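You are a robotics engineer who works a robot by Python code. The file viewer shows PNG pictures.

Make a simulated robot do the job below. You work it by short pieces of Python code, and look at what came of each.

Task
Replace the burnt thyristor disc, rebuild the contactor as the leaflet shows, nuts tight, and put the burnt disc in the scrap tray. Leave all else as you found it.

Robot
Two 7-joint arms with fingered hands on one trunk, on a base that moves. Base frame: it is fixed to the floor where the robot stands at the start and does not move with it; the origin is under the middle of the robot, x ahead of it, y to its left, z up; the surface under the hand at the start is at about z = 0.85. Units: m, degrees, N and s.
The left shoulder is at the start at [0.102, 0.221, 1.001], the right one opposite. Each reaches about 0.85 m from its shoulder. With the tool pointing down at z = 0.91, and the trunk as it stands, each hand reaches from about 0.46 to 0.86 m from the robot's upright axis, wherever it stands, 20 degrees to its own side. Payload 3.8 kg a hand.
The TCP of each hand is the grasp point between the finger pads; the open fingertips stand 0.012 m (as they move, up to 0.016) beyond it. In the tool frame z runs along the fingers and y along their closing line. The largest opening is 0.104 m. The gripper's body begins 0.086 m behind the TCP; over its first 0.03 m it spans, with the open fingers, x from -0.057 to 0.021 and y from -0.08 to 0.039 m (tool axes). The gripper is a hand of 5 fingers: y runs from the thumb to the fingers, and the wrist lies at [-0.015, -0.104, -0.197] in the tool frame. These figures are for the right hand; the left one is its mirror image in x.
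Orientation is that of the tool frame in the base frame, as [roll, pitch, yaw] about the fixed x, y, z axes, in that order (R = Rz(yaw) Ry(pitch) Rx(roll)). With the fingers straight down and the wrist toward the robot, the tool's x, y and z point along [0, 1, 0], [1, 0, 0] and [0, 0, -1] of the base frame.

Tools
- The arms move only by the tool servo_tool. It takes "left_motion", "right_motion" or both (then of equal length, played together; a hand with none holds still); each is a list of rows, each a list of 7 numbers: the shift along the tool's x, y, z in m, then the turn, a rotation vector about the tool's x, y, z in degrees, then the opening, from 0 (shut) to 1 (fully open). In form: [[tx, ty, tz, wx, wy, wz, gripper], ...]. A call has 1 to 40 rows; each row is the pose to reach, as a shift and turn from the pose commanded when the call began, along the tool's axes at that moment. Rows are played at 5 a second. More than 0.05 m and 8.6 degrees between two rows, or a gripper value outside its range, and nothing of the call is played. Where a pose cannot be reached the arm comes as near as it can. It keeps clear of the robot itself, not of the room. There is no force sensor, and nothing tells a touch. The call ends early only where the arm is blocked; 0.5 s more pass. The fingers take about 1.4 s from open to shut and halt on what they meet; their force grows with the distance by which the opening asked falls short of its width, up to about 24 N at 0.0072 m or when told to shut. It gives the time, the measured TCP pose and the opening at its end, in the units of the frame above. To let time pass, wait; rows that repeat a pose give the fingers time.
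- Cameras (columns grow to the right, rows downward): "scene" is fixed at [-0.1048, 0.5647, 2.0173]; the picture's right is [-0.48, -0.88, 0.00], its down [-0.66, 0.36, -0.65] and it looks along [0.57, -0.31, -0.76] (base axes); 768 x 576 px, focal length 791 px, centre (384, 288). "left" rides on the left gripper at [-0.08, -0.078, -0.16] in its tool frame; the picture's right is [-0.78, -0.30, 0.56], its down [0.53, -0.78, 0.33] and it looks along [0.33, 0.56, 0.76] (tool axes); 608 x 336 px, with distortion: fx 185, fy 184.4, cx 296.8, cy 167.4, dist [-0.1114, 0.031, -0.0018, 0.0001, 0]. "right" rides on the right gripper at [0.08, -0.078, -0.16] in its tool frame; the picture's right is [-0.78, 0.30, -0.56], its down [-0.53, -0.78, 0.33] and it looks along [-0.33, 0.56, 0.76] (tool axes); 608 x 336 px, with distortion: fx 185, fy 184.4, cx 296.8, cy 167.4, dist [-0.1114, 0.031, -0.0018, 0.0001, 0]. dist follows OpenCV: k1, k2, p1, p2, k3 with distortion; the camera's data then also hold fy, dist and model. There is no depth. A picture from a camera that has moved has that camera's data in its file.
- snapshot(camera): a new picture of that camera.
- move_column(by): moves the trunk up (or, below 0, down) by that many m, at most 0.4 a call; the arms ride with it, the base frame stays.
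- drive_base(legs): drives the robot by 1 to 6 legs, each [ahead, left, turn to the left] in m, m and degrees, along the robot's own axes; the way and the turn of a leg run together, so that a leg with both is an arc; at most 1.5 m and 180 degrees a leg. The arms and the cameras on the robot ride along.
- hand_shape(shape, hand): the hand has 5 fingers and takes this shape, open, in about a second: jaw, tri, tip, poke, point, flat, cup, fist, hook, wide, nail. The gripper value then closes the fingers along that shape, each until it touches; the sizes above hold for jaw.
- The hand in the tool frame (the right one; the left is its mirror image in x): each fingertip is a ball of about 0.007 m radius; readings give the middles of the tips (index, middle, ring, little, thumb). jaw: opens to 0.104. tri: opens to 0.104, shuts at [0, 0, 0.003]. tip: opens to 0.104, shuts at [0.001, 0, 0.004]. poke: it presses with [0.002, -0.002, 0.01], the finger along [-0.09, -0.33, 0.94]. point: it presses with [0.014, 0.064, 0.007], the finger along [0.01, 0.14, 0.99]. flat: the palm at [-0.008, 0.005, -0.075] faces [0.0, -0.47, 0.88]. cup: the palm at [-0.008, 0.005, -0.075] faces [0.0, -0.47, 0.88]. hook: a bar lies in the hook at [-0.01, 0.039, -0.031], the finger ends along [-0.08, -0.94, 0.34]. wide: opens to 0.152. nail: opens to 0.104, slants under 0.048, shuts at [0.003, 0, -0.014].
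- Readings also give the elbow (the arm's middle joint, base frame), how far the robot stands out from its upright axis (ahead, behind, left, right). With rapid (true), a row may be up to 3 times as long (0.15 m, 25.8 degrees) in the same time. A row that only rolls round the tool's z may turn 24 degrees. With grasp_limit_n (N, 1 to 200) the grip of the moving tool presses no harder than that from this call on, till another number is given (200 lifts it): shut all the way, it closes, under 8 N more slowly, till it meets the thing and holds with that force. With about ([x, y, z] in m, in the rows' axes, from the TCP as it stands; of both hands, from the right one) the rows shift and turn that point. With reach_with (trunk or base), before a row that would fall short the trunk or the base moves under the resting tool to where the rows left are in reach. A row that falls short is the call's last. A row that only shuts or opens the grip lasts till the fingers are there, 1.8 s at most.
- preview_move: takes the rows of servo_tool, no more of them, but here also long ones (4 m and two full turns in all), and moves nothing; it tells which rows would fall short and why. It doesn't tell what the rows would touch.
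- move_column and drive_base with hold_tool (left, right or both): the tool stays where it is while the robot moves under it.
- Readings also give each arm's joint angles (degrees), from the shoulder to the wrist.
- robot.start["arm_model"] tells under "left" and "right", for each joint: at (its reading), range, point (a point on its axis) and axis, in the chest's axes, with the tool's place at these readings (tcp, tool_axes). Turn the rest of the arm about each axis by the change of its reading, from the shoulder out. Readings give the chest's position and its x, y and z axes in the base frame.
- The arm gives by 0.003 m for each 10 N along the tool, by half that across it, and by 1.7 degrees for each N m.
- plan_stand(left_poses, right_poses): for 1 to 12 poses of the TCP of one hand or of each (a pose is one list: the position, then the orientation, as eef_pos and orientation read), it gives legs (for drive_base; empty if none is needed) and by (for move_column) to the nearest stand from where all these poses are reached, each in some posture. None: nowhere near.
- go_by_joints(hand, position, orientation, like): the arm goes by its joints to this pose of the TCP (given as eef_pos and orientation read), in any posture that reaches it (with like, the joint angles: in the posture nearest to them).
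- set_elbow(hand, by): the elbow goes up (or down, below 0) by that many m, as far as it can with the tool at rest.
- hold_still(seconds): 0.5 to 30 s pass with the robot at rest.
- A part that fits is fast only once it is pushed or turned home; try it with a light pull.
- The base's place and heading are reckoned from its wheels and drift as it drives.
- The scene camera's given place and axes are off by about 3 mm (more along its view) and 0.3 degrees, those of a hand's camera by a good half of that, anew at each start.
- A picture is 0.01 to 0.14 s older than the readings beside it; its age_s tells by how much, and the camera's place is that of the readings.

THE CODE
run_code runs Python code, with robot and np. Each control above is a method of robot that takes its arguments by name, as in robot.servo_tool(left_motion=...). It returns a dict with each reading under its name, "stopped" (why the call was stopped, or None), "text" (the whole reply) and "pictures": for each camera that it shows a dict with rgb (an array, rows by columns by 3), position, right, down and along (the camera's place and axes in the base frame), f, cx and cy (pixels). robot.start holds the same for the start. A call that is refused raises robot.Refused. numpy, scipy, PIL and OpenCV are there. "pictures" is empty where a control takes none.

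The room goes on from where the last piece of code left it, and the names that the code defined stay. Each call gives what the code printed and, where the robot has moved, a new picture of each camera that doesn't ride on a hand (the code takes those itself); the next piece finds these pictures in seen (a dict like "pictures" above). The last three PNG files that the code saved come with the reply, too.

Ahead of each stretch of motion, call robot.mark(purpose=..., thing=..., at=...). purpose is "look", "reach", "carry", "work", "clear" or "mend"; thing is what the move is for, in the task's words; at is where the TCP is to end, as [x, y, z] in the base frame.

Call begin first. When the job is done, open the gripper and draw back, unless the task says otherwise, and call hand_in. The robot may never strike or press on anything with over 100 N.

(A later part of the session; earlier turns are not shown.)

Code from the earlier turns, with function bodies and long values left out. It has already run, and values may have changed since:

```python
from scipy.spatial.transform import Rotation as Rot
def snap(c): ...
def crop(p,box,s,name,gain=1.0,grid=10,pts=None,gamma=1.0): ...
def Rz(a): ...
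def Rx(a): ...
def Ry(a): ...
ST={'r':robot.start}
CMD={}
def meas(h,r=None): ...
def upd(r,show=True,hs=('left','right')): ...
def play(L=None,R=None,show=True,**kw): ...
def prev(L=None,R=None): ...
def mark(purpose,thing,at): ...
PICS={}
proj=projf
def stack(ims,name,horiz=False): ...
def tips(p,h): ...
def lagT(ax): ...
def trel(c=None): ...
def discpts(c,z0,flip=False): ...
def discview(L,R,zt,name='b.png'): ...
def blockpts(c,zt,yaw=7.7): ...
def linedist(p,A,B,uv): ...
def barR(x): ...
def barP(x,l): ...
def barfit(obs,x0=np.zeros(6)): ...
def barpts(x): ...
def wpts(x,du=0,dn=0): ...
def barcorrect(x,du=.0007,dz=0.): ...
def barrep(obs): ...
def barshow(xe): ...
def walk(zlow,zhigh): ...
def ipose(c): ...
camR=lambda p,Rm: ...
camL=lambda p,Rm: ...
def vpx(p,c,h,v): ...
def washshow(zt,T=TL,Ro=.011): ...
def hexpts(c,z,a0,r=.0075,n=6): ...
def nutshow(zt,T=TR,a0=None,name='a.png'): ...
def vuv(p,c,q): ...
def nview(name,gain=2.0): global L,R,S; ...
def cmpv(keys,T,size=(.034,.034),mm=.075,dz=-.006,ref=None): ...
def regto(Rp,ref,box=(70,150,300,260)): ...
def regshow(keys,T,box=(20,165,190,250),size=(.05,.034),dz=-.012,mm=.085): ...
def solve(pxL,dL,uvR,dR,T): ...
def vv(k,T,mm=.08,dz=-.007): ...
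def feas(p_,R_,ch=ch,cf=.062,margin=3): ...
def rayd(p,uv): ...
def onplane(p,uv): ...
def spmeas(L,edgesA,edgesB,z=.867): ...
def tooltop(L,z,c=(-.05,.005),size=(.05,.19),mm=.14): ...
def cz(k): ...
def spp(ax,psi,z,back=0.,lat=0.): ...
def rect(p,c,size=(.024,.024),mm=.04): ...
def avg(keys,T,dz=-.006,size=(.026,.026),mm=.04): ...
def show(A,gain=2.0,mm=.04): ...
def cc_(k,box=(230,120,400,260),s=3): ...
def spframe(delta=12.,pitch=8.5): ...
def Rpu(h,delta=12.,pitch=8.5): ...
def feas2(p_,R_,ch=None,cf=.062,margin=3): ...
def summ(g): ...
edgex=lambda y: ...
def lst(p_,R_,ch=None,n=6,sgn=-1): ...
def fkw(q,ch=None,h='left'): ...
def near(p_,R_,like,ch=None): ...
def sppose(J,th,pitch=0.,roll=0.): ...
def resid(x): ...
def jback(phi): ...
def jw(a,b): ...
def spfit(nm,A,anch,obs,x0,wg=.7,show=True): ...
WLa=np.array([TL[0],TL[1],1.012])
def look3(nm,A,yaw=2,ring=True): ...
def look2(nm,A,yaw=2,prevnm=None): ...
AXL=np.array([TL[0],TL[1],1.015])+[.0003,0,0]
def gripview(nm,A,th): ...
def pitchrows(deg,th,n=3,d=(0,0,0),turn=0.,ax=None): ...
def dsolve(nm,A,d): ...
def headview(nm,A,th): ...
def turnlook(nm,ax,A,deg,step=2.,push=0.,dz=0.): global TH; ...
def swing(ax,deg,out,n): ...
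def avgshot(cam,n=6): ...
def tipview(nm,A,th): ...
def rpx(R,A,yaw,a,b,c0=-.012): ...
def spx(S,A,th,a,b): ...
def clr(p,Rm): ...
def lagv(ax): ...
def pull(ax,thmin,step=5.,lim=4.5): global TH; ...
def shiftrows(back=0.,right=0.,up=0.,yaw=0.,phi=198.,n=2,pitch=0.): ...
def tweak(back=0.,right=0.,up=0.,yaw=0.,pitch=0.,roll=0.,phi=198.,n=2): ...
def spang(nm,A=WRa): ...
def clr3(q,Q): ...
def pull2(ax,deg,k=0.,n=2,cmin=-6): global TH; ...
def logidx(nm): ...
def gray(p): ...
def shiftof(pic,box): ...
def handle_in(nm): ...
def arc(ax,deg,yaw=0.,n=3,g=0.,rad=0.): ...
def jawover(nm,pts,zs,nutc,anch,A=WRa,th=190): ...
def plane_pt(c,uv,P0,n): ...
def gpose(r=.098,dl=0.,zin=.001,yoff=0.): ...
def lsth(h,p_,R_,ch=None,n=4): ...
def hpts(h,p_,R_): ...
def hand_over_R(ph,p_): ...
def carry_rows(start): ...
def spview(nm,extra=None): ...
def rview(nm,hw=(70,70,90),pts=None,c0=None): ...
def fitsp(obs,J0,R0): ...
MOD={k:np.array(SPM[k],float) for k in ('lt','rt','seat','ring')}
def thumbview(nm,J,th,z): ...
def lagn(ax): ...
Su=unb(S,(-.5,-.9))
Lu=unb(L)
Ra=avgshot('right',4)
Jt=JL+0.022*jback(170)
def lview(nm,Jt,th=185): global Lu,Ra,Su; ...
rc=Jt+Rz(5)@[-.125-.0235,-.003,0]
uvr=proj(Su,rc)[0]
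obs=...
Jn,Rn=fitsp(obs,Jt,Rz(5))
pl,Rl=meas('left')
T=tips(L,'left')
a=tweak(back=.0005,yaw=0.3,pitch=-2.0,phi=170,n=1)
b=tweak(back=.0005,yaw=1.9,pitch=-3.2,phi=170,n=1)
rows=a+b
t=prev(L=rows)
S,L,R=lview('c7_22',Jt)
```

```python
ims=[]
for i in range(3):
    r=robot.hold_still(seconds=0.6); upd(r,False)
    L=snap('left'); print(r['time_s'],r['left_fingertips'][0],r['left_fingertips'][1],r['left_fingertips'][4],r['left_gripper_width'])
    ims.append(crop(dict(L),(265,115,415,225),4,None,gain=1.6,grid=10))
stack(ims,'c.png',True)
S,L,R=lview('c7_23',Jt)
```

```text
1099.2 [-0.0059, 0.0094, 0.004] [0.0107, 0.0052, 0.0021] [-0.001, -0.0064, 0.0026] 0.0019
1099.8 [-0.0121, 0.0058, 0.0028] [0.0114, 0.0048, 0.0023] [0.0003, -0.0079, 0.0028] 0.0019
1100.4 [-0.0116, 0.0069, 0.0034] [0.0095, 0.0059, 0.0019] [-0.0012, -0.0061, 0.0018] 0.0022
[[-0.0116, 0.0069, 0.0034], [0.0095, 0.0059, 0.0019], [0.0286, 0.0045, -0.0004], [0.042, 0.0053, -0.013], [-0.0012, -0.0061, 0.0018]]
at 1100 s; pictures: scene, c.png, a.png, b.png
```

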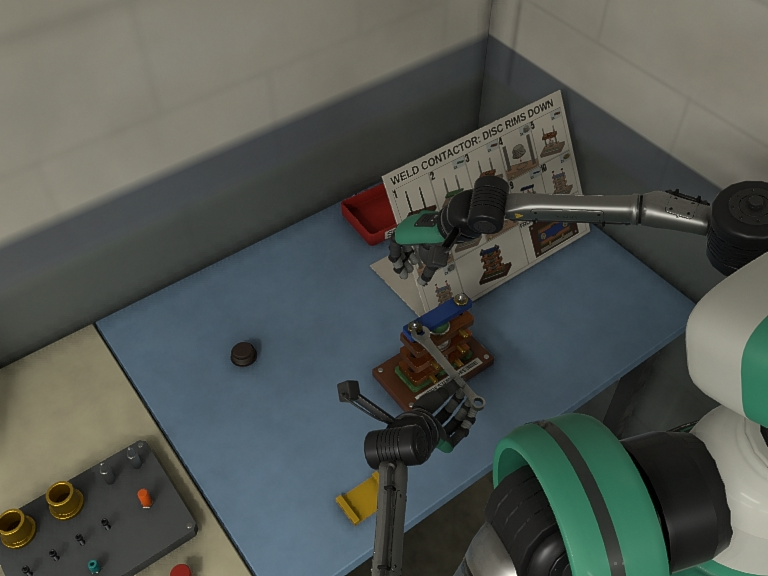

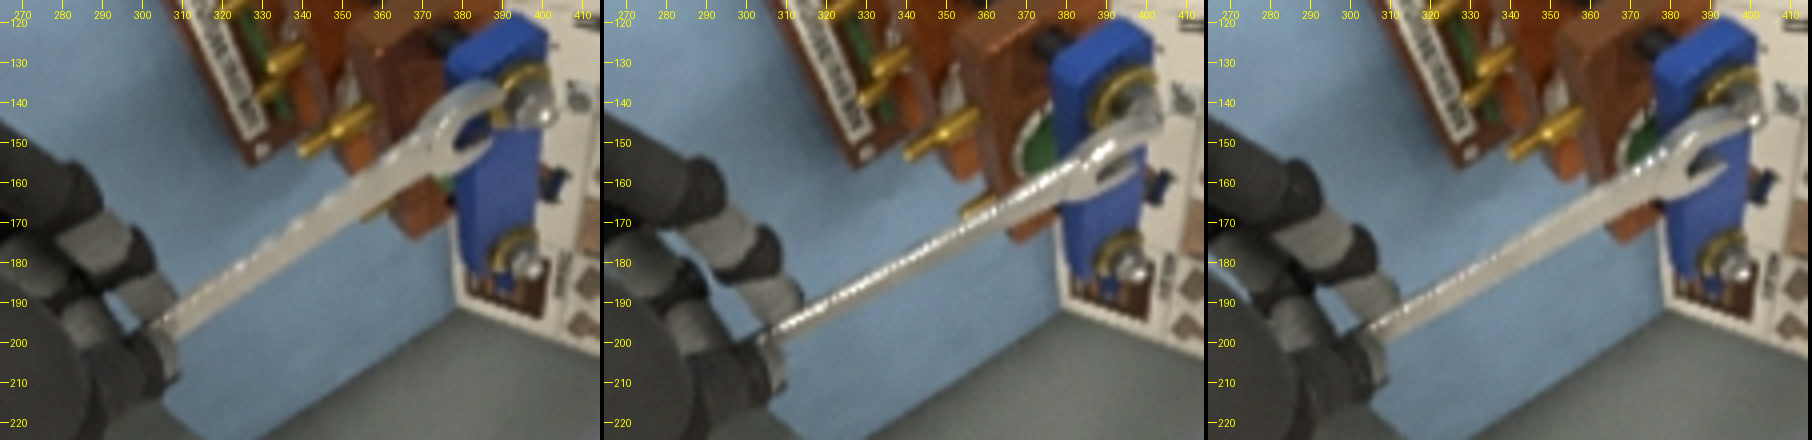

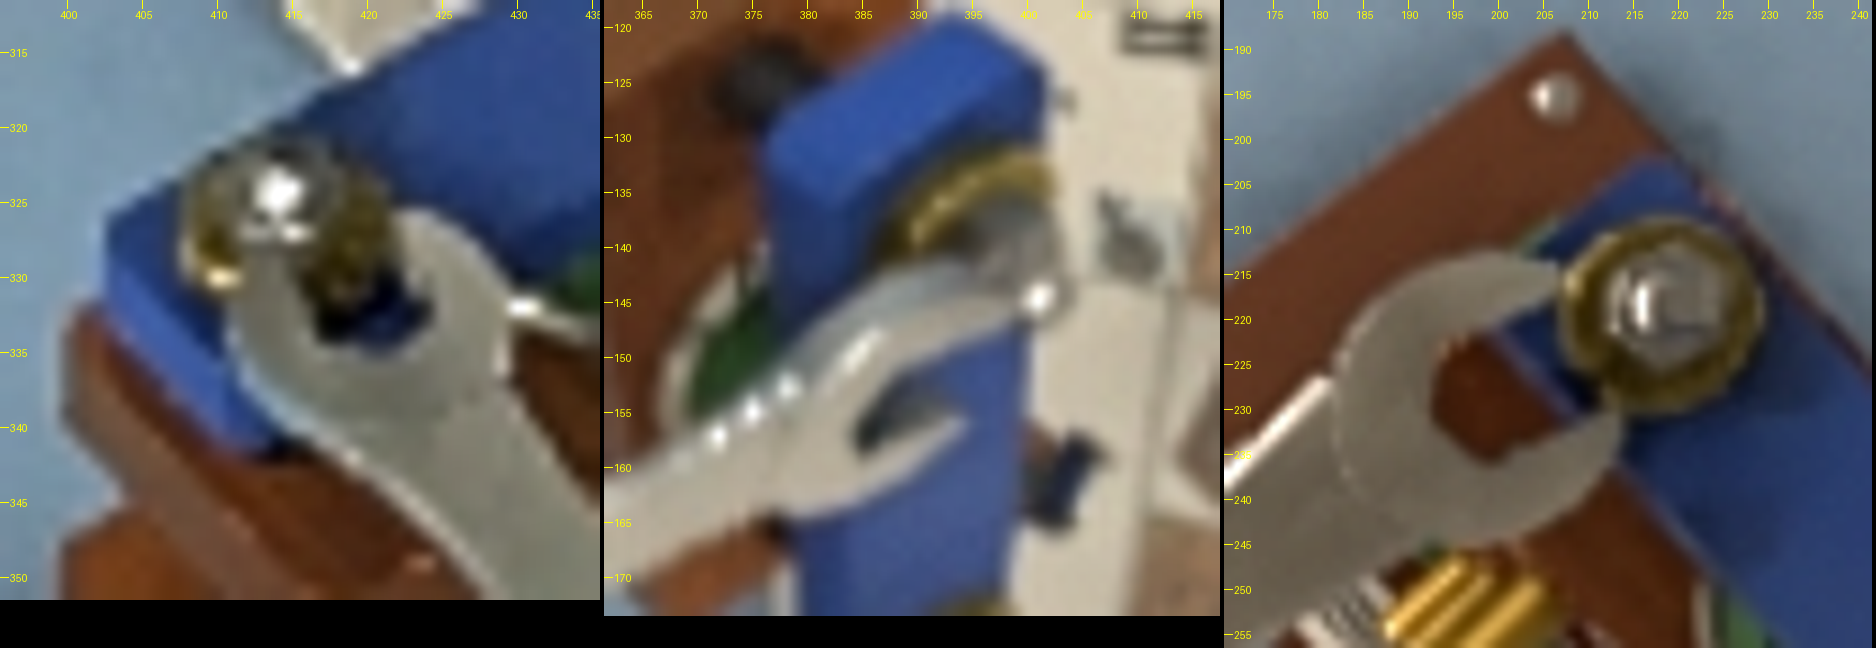

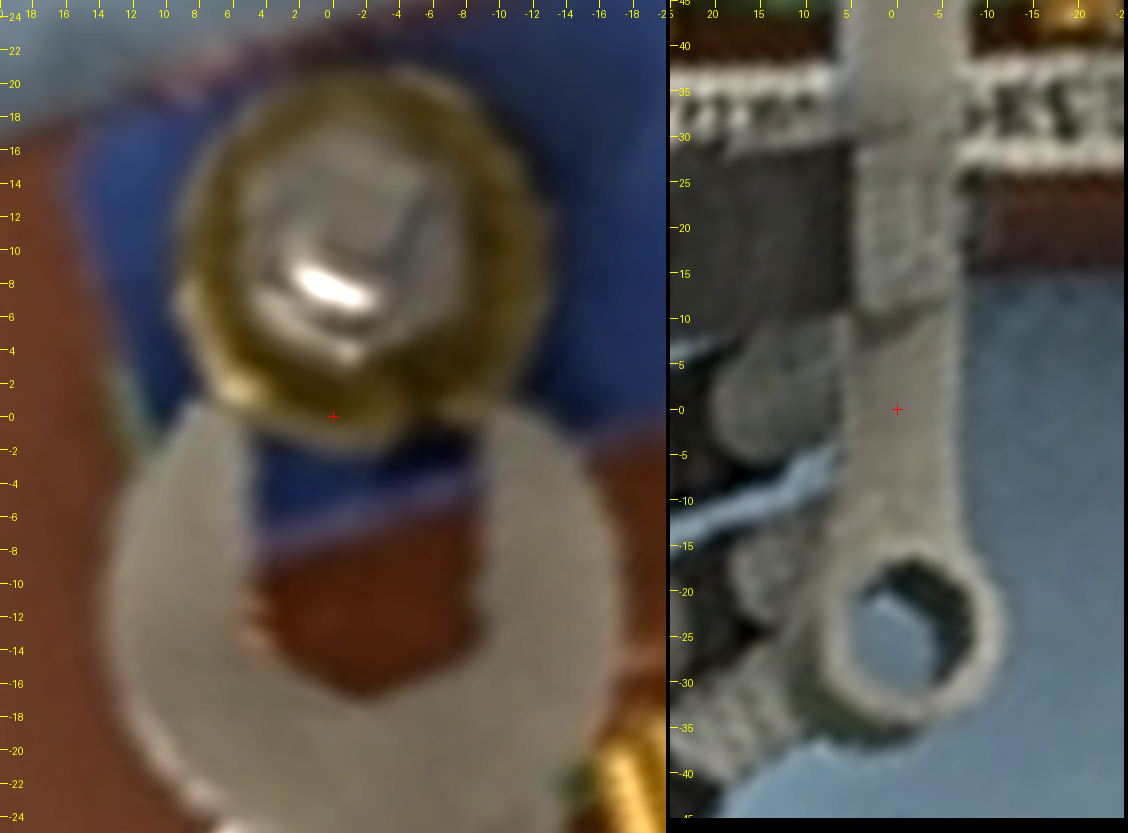

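```python
p,Rm=CMD['left']; ims=[]
mark('mend','spanner',p)
for i in range(2):
    r=play(L=[(p,Rm,0.)]*(2 if i==0 else 1),grasp_limit_n=10,show=False)
    L=snap('left'); print(r['time_s'],r['left_fingertips'][0],r['left_fingertips'][1],r['left_fingertips'][4],r['left_gripper_width'])
    ims.append(crop(dict(L),(265,115,415,225),4,None,gain=1.6,grid=10))
stack(ims,'c.png',True)
S,L,R=lview('c7_24',Jt)
```

```text
1101.3 [-0.0056, 0.008, 0.0041] [0.0106, 0.0061, 0.003] [-0.0005, -0.0085, 0.0032] 0.0022
1102.0 [-0.0063, 0.0093, 0.0043] [0.0106, 0.0061, 0.003] [0.0005, -0.0074, 0.0018] 0.0019
[[-0.0063, 0.0093, 0.0043], [0.0106, 0.0061, 0.003], [0.0271, 0.0027, -0.0011], [0.0435, 0.0077, -0.0137], [0.0005, -0.0074, 0.0018]]
at 1102 s; pictures: scene, c.png, a.png, b.png
```

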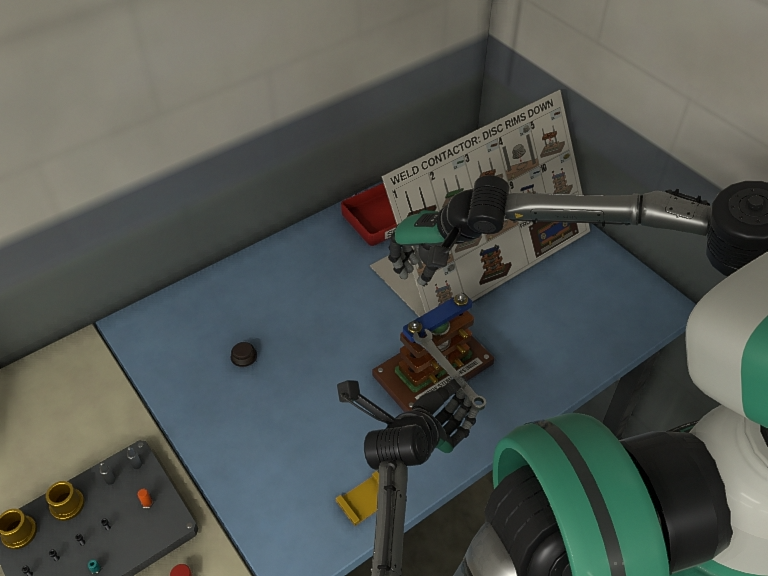

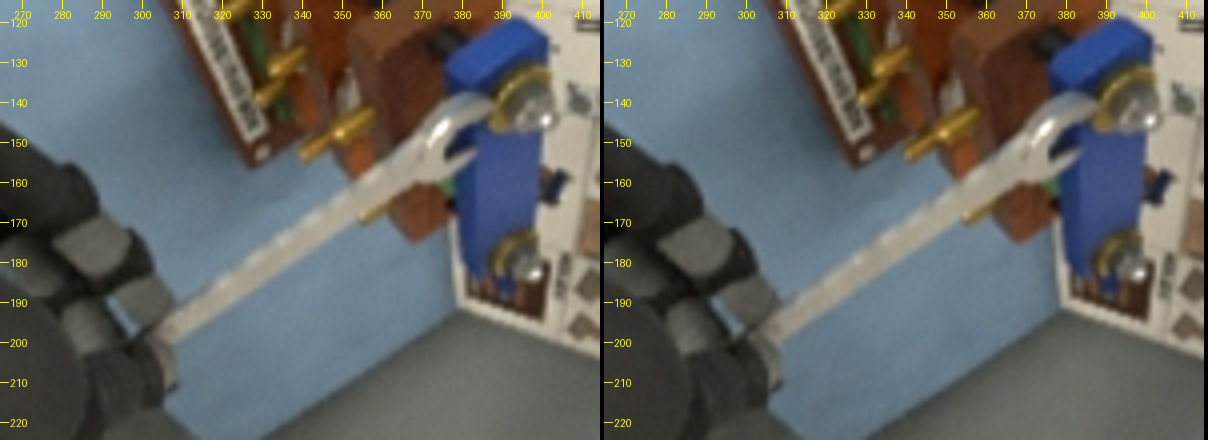

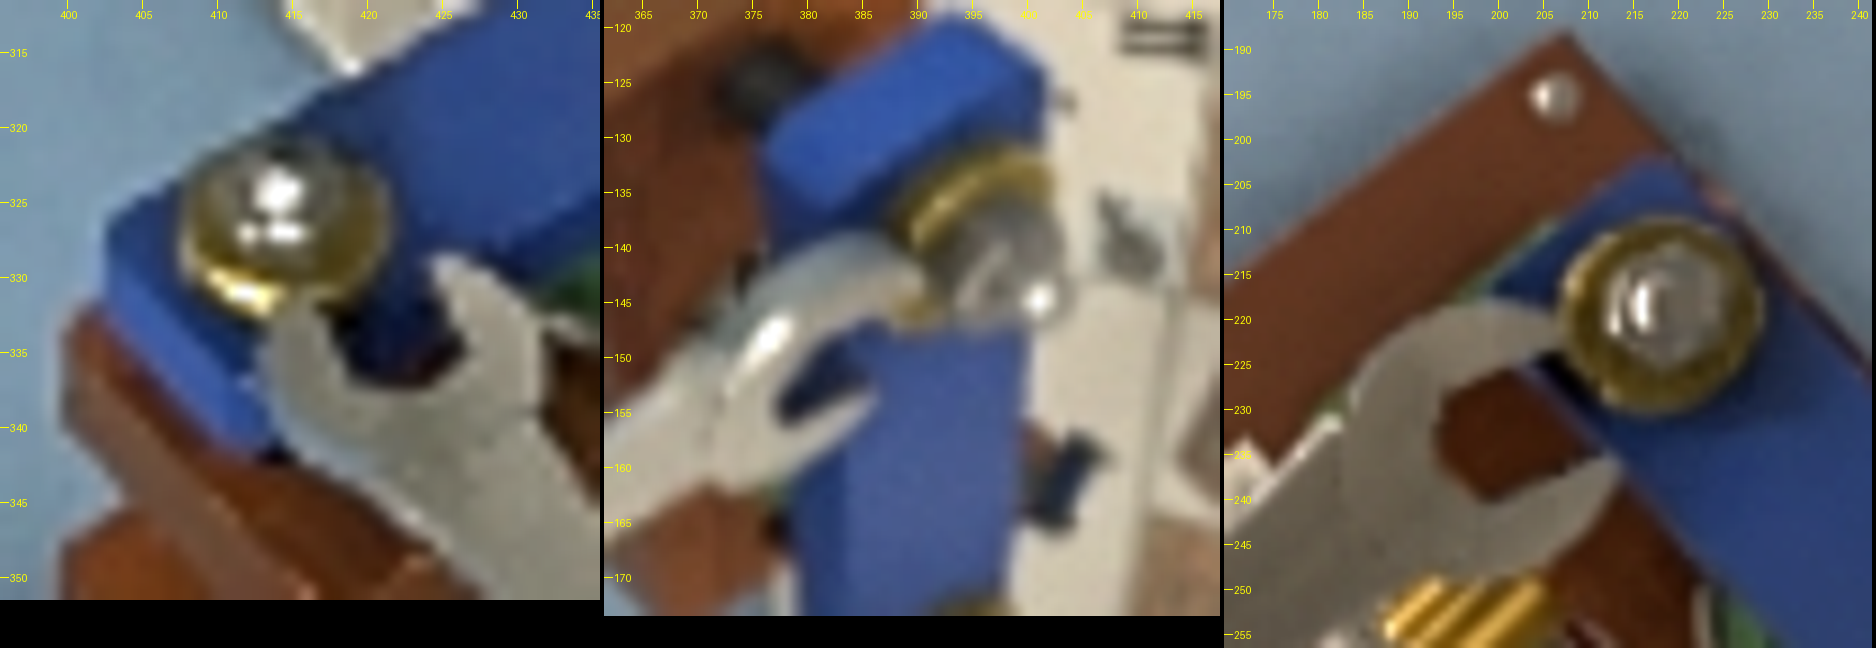

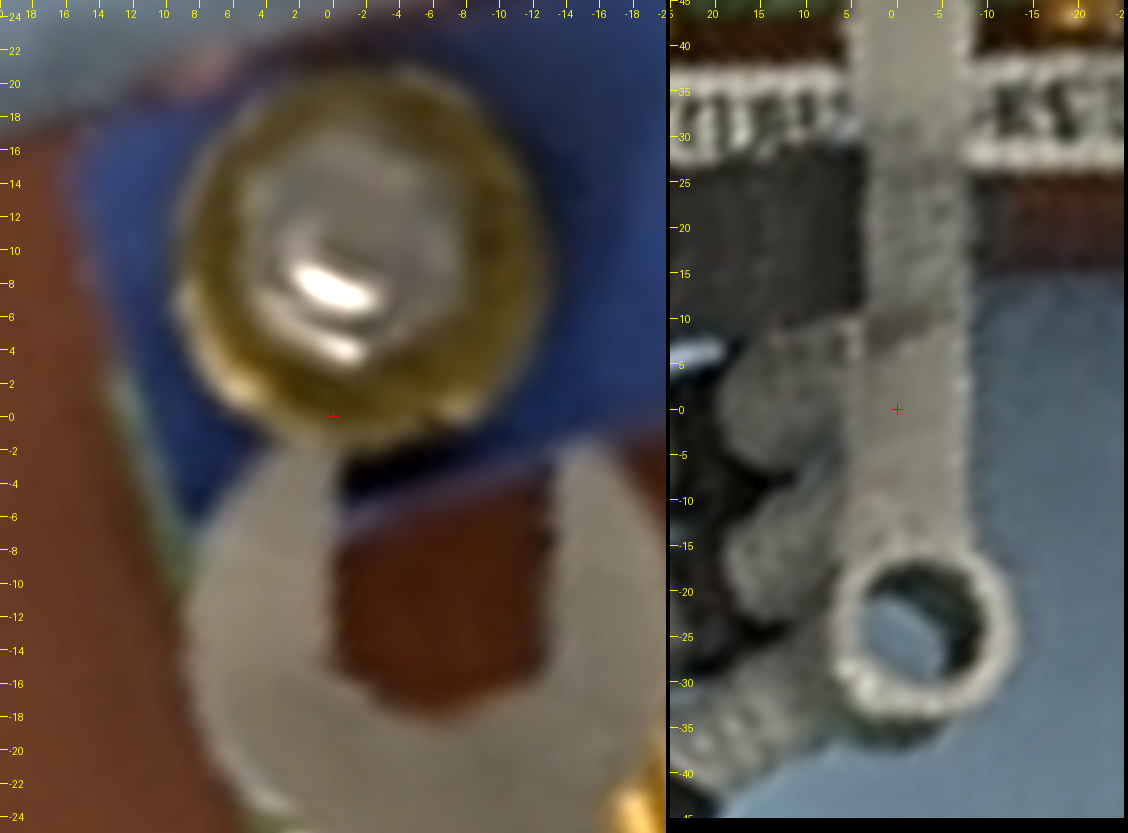

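```python
rc=Jt+Rz(5)@[-.125-.0243,-.003,0]; rc[2]=1.018
uvr=proj(Su,rc)[0]
obs=[('lt',Su,(417,331.7)),('rt',Su,(424.2,329)),('seat',Su,(423,337.5)),('ring',Su,uvr),
     ('lt',Lu,(390.3,144)),('rt',Lu,(386.3,152.5)),('seat',Lu,(377.5,152.7)),
     ('lt',Ra,(207.3,223)),('rt',Ra,(213.2,235.5)),('seat',Ra,(194,236.3))]
Jn,Rn=fitsp(obs,Jt,Rz(5)); print(Jn,Rot.from_matrix(Rn).as_euler('xyz',degrees=True))
pl,Rl=meas('left'); print(Rl.T@(Jn-pl), ST['r']['left_fingertips'])
T=tips(L,'left'); print((((T-Jn)@Rn)*1e3).round(1).tolist())
ims=[]
for ro in (0,8,16):
    e=Rot.from_matrix(Rn).as_euler('xyz',degrees=True); Q=Rz(e[2])@Ry(e[1])@Rx(ro)
    P=[Jn+Q@[.015*np.cos(a)-.0015,.015*np.sin(a)+.0004,z] for a in np.radians(np.r_[20:300:15]) for z in (.003,)]+[Jn+Q@MOD[k] for k in ('lt','rt','seat')]
    uv=proj(Lu,np.array(P)); uv+=np.array([377.5,152.7])-uv[-1]
    ims.append(crop(Lu,(362,132,398,168),15,None,gain=1.6,grid=5,pts=uv))
stack(ims,'a.png',True)
```

```text
res [-0.6  0.   0.5  0.8  0.9  0.9  0.   0.  -0.9  0.4 -0.4  0.9 -0.8  1.4  1.1 -1.2  0.2 -1.   0.5 -1.1]
[0.5344 0.1435 1.0121] [1.4908 2.3713 2.7973]
[-0.0964  0.0211  0.0425] [[-0.0063, 0.0093, 0.0043], [0.0106, 0.0061, 0.003], [0.0271, 0.0027, -0.0011], [0.0435, 0.0077, -0.0137], [0.0005, -0.0074, 0.0018]]
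[[-98.2, 6.3, -6.1], [-114.9, 1.8, -6.4], [-132.2, 0.1, -6.3], [-150.6, 7.2, -14.3], [-108.5, 5.0, 8.9]]
at 1102 s; pictures: a.png
```

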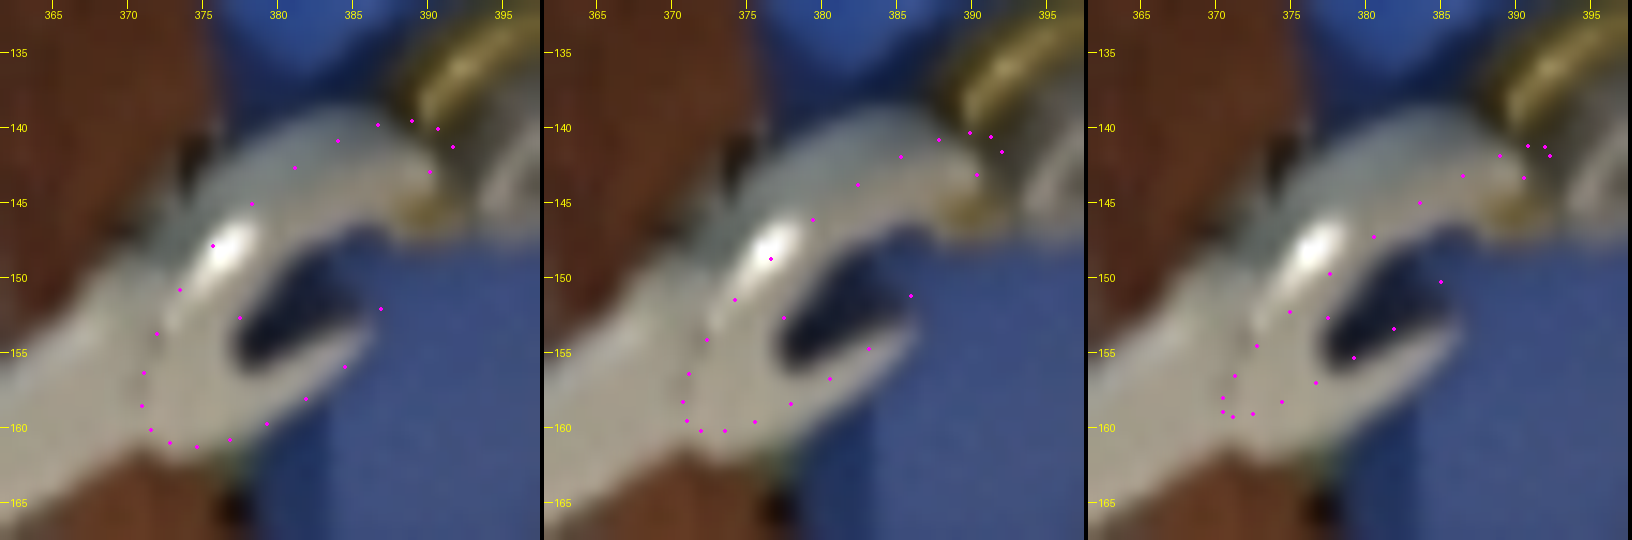

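```python
a=tweak(back=.001,yaw=0.3,pitch=-2.2,roll=-1.5,phi=170,n=1)
b=tweak(back=.0005,yaw=2.4,pitch=-2.8,roll=-3,phi=170,n=1)
rows=a+b
t=prev(L=rows); assert t.startswith('every'),t
mark('reach','left nut',rows[-1][0]); play(L=rows)
S,L,R=lview('c7_25',Jt)
```

```text
left t=1103.0 p=[0.4257 0.147  1.0183] o=[ -89.5   11.6 -155.6] w=0.0017 q=[-30, 34, 2, 129, 59, -47, 129] | err mm [-1.5  1.6  1.1] deg [ 0.1  0.2 -0.3]
[[-0.0062, 0.0083, 0.0035], [0.0109, 0.0067, 0.003], [0.0264, 0.0056, 0.0006], [0.0435, 0.0077, -0.0137], [0.0005, -0.0074, 0.0018]]
at 1103 s; pictures: scene, a.png, b.png
```

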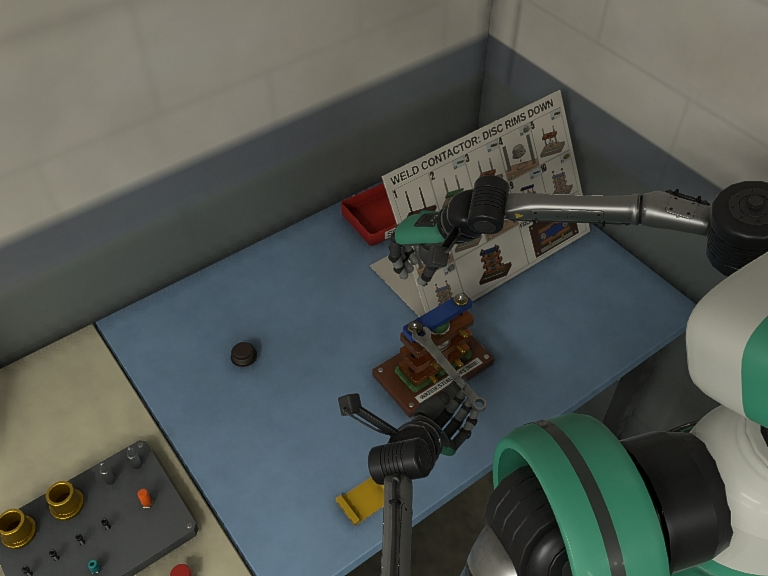

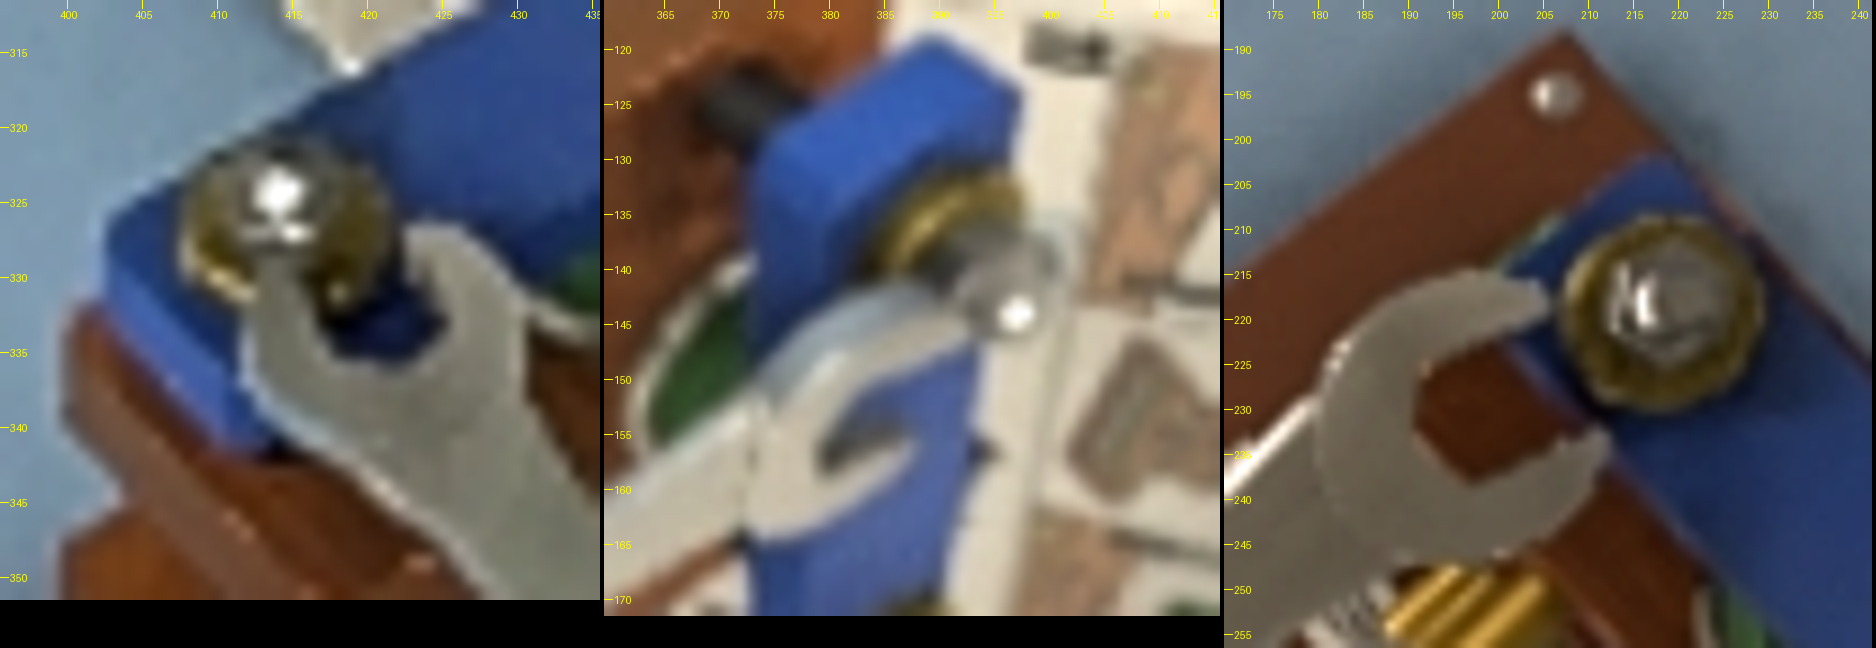

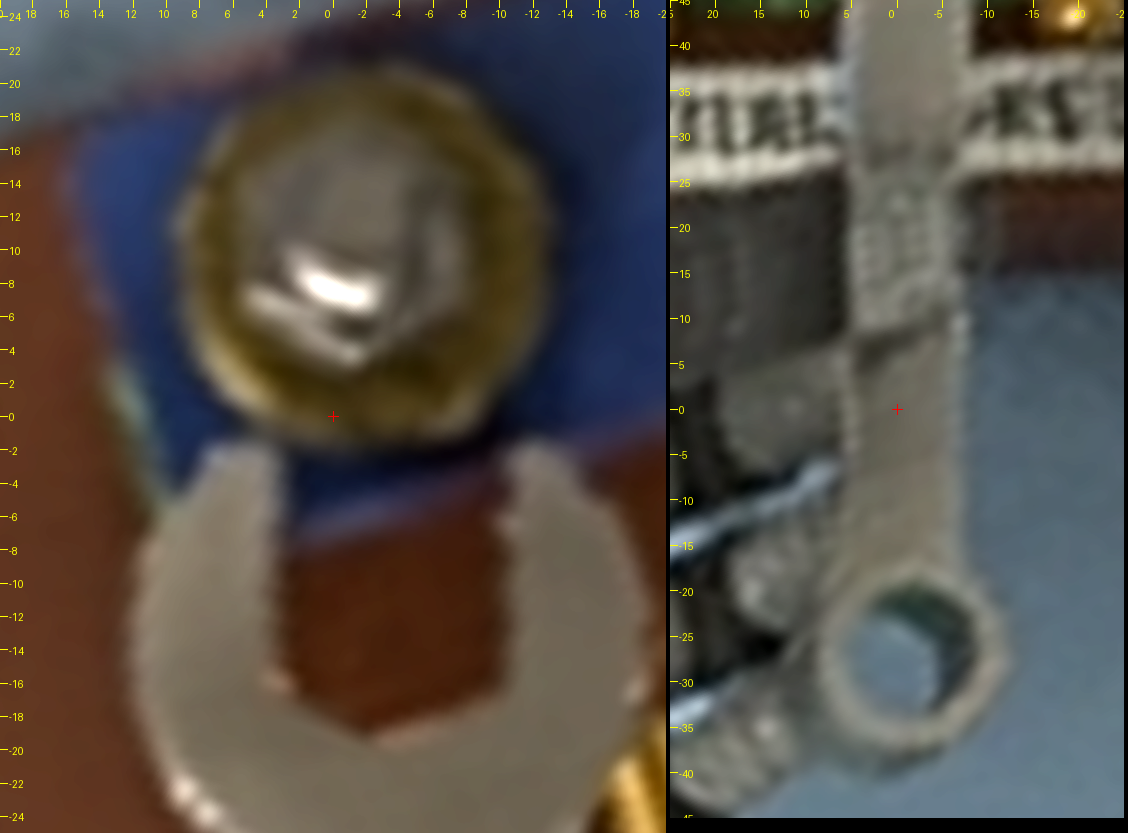

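```python
jawover('c7_25',[(4.5,-8.8),(-9,-8.5),(5,-23.3),(-8.7,-23.7)],[1.019,1.022,1.025],(0.2,3.3),(397.8,145),WLa,185)
```

```text
at 1103 s; pictures: b.png
```

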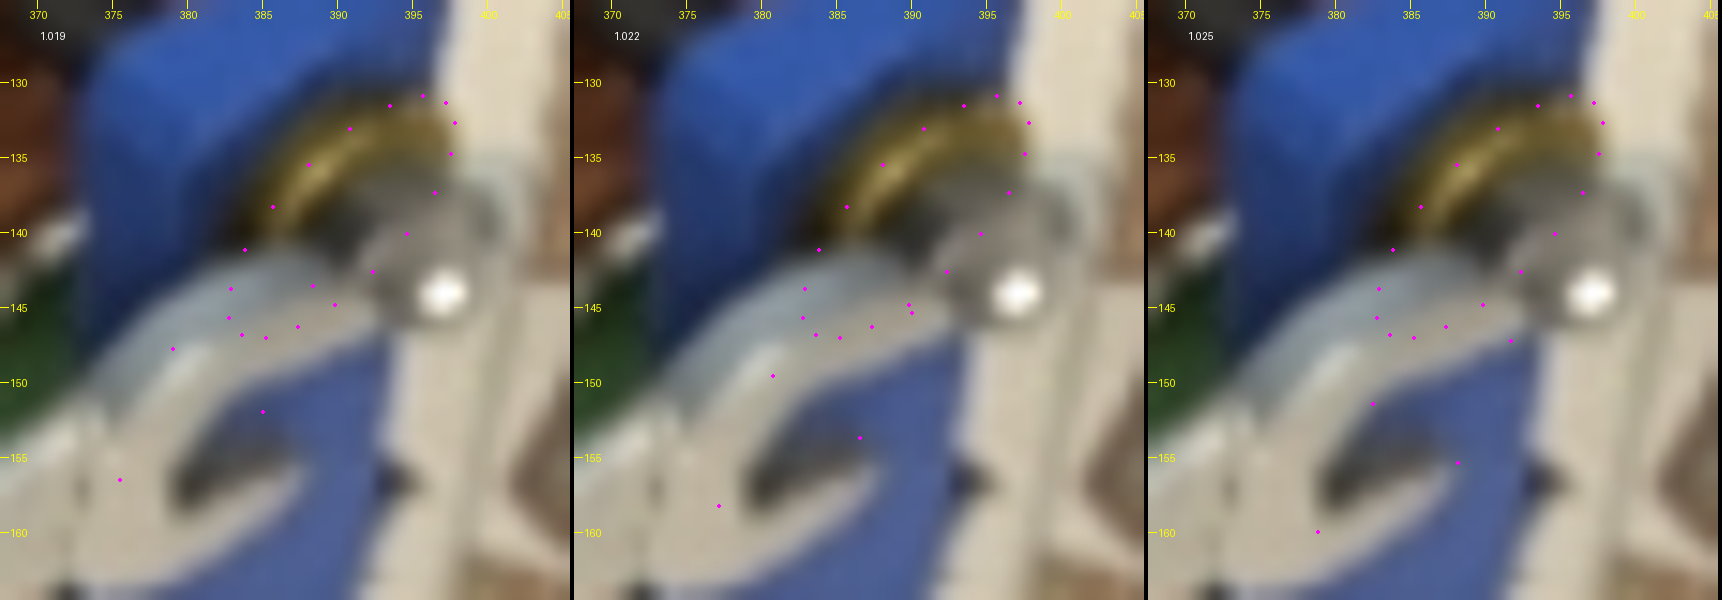

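```python
rows=tweak(back=-.0055,yaw=1.15,pitch=2.2,phi=170,n=2)
t=prev(L=rows); assert t.startswith('every'),t
mark('reach','left nut',rows[-1][0]); play(L=rows)
S,L,R=tipview('c7_26',WLa,185)
```

```text
left t=1103.8 p=[0.4325 0.1456 1.0165] o=[ -90.3    9.6 -154.4] w=0.0017 q=[-28, 33, 1, 129, 57, -49, 132] | err mm [-0.1  1.1 -0.7] deg [ 0.1  0.2 -0.1]
[[-0.0062, 0.0083, 0.0035], [0.0109, 0.0067, 0.003], [0.0264, 0.0056, 0.0006], [0.0435, 0.0077, -0.0137], [0.0005, -0.0074, 0.0018]]
at 1104 s; pictures: scene, a.png
```

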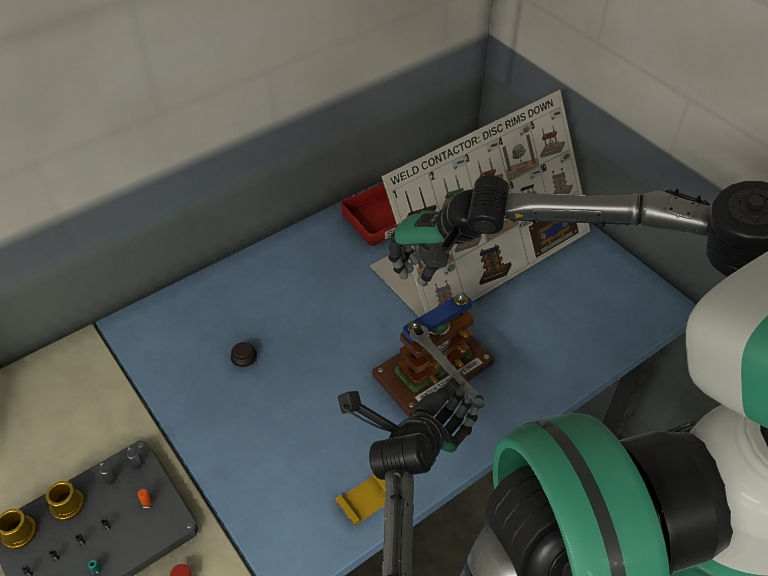

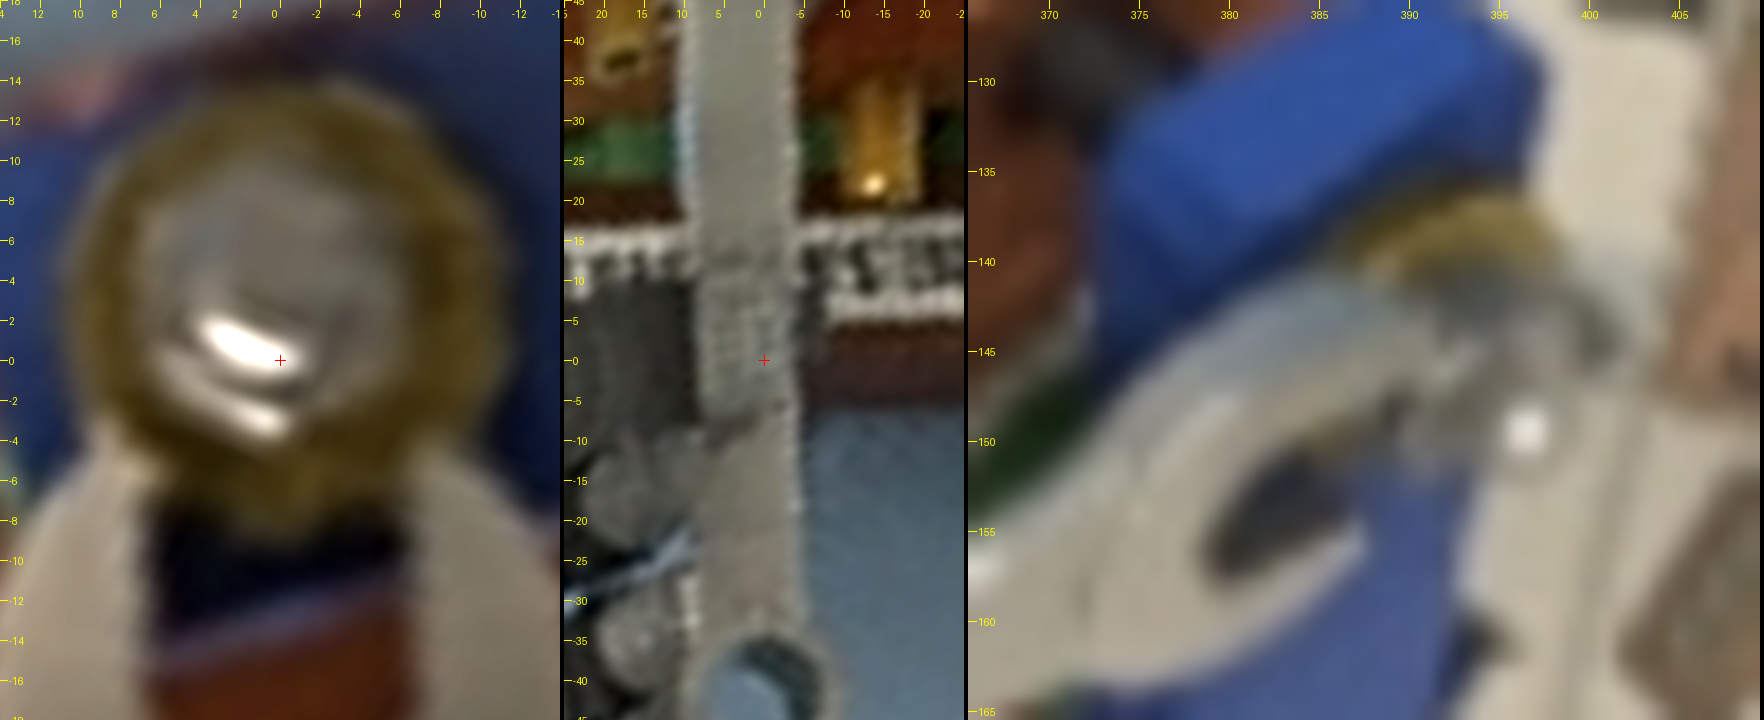

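```python
rows=tweak(back=-.005,phi=170,n=2)
mark('reach','left nut',rows[-1][0]); play(L=rows)
S,L,R=tipview('c7_27',WLa,185)
```

```text
left t=1104.7 p=[0.4357 0.1444 1.0184] o=[ -90.2    9.9 -154.5] w=0.0018 q=[-27, 33, 1, 128, 57, -49, 132] | err mm [-1.8  0.8  1.2] deg [ 0.2 -0.1 -0.2]
[[-0.0062, 0.0083, 0.0035], [0.0101, 0.0063, 0.0026], [0.0264, 0.0056, 0.0006], [0.0435, 0.0077, -0.0137], [-0.0012, -0.0076, 0.0021]]
at 1105 s; pictures: scene, a.png
```

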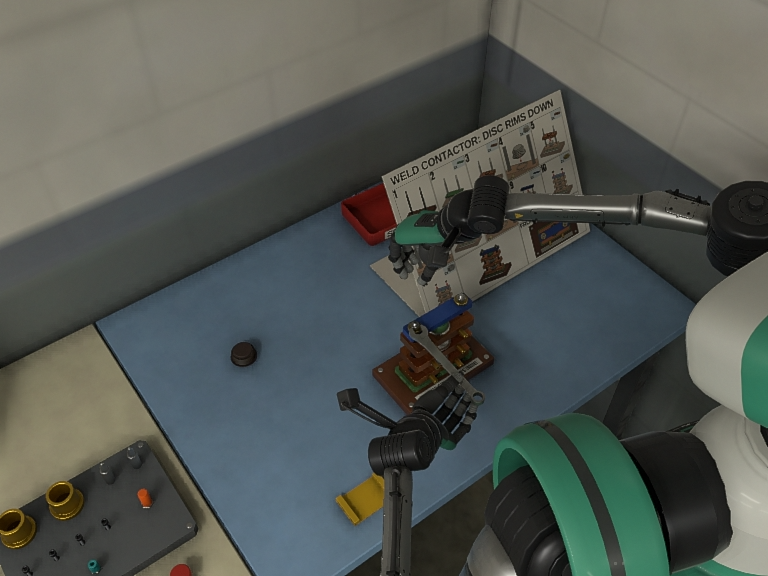

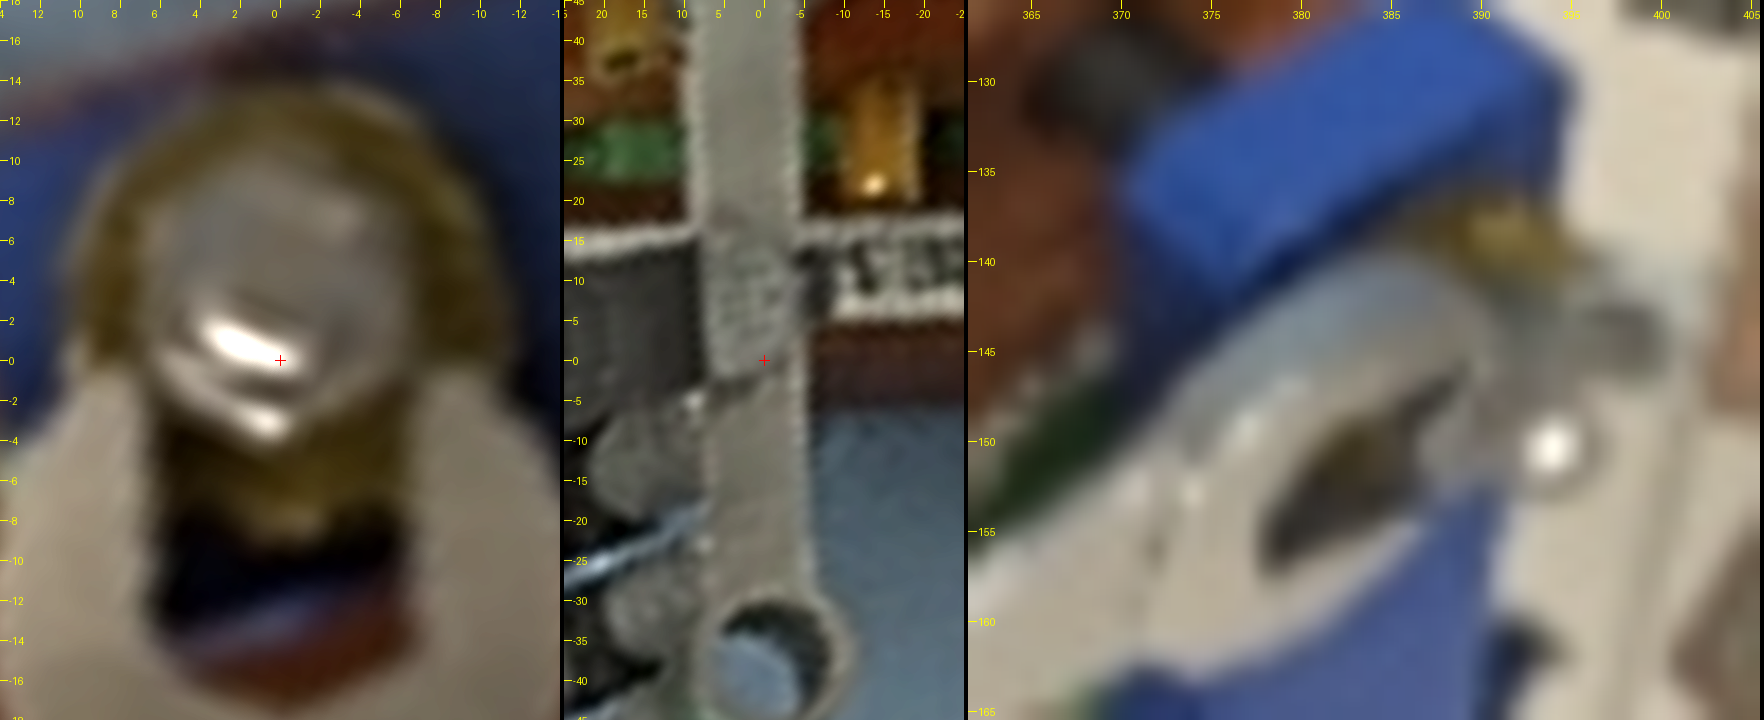

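```python
rows=tweak(back=-.0005,yaw=.2,phi=170,n=1)+tweak(back=-.003,yaw=.2,phi=170,n=1)
mark('reach','left nut',rows[-1][0]); play(L=rows)
S,L,R=tipview('c7_28',WLa,185)
```

```text
left t=1105.3 p=[0.4384 0.1449 1.0169] o=[ -90.2    9.9 -154.5] w=0.0018 q=[-26, 33, 1, 128, 58, -49, 132] | err mm [-2.1  1.8 -0.3] deg [ 0.2 -0.1 -0.4]
[[-0.0062, 0.0083, 0.0035], [0.0101, 0.0063, 0.0026], [0.0264, 0.0056, 0.0006], [0.0435, 0.0077, -0.0137], [-0.0012, -0.0076, 0.0021]]
at 1105 s; pictures: scene, a.png
```

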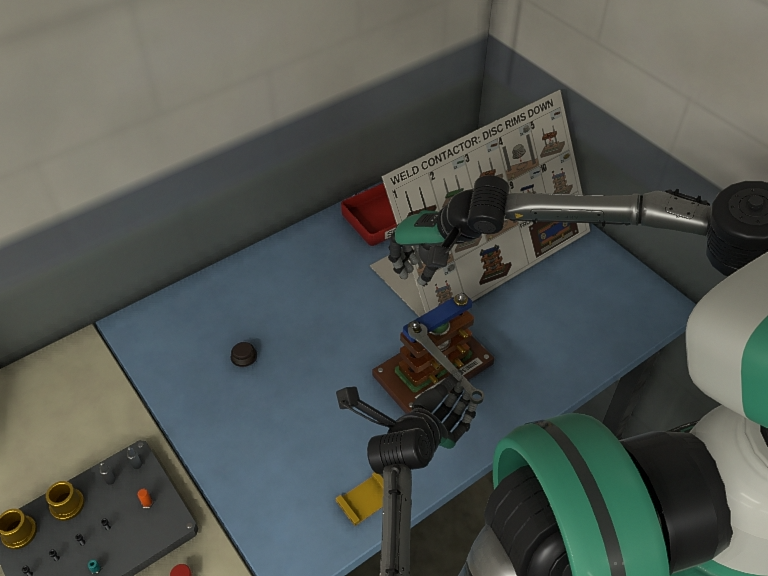

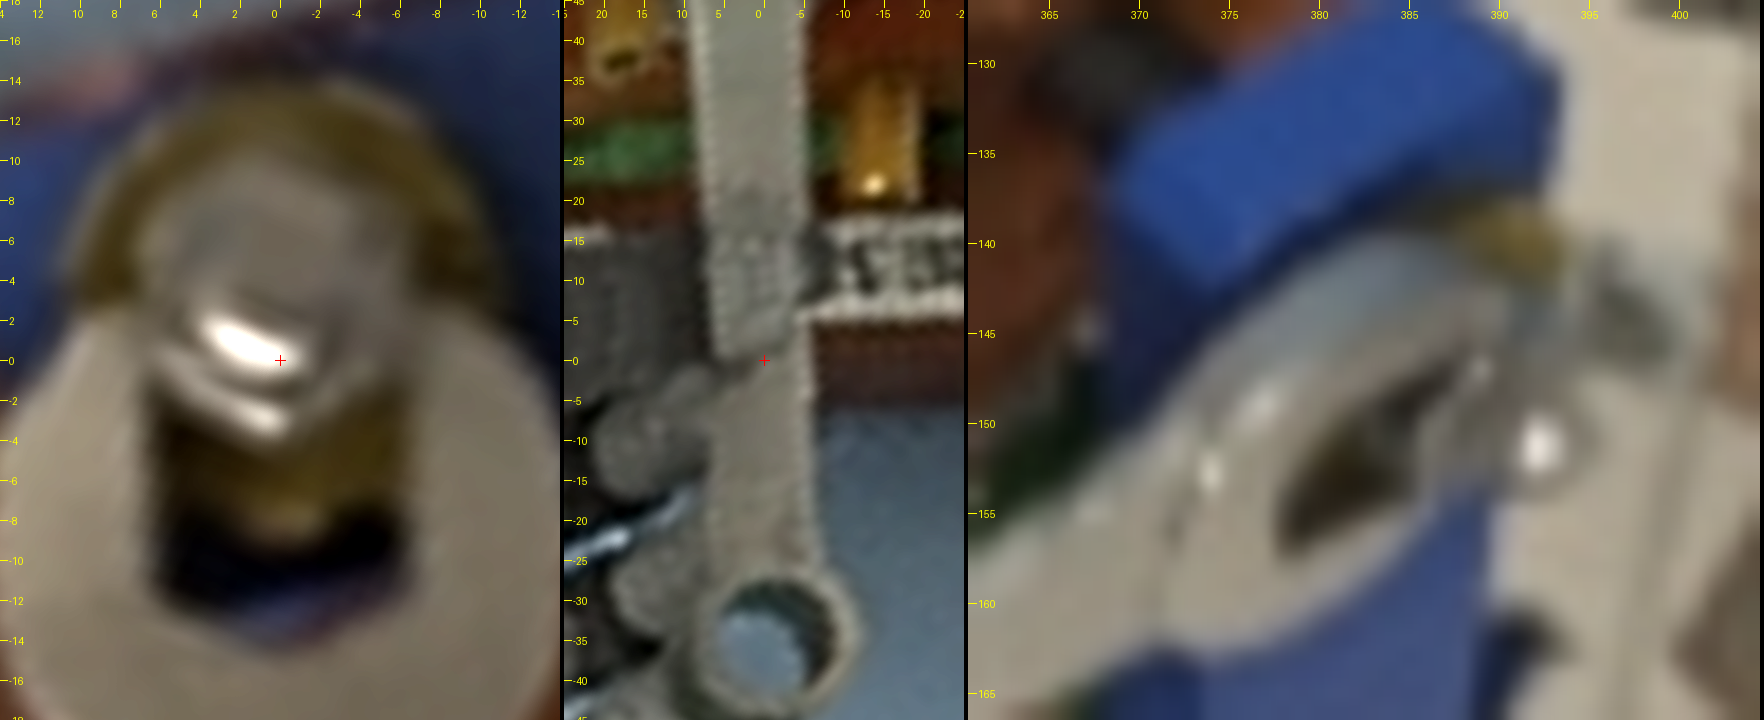

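```python
rows=tweak(back=-.0105,up=-.0005,pitch=1.0,phi=170,n=3)
mark('reach','left nut',rows[-1][0]); play(L=rows)
S,L,R=headview('c7_29',WLa,185); print(lagT(AXL))
```

```text
left t=1106.4 p=[0.4485 0.142  1.0174] o=[ -90.3    9.1 -154.6] w=0.0019 q=[-23, 33, 0, 126, 58, -51, 133] | err mm [-2.3  0.7  0.7] deg [ 0.  -0.3 -0.5]
[[-0.0062, 0.0083, 0.0035], [0.0101, 0.0063, 0.0026], [0.0264, 0.0056, 0.0006], [0.0435, 0.0077, -0.0137], [-0.0012, -0.0076, 0.0021]]
[[-99.7, 4.7, -1.8], [-115.4, -0.2, -2.4], [-131.3, -4.0, -4.3], [-151.8, 3.6, -9.0], [-107.1, 3.3, 13.1]]
lag tang -0.8 rad 2.3 z 0.7
at 1106 s; pictures: scene, a.png, b.png
```

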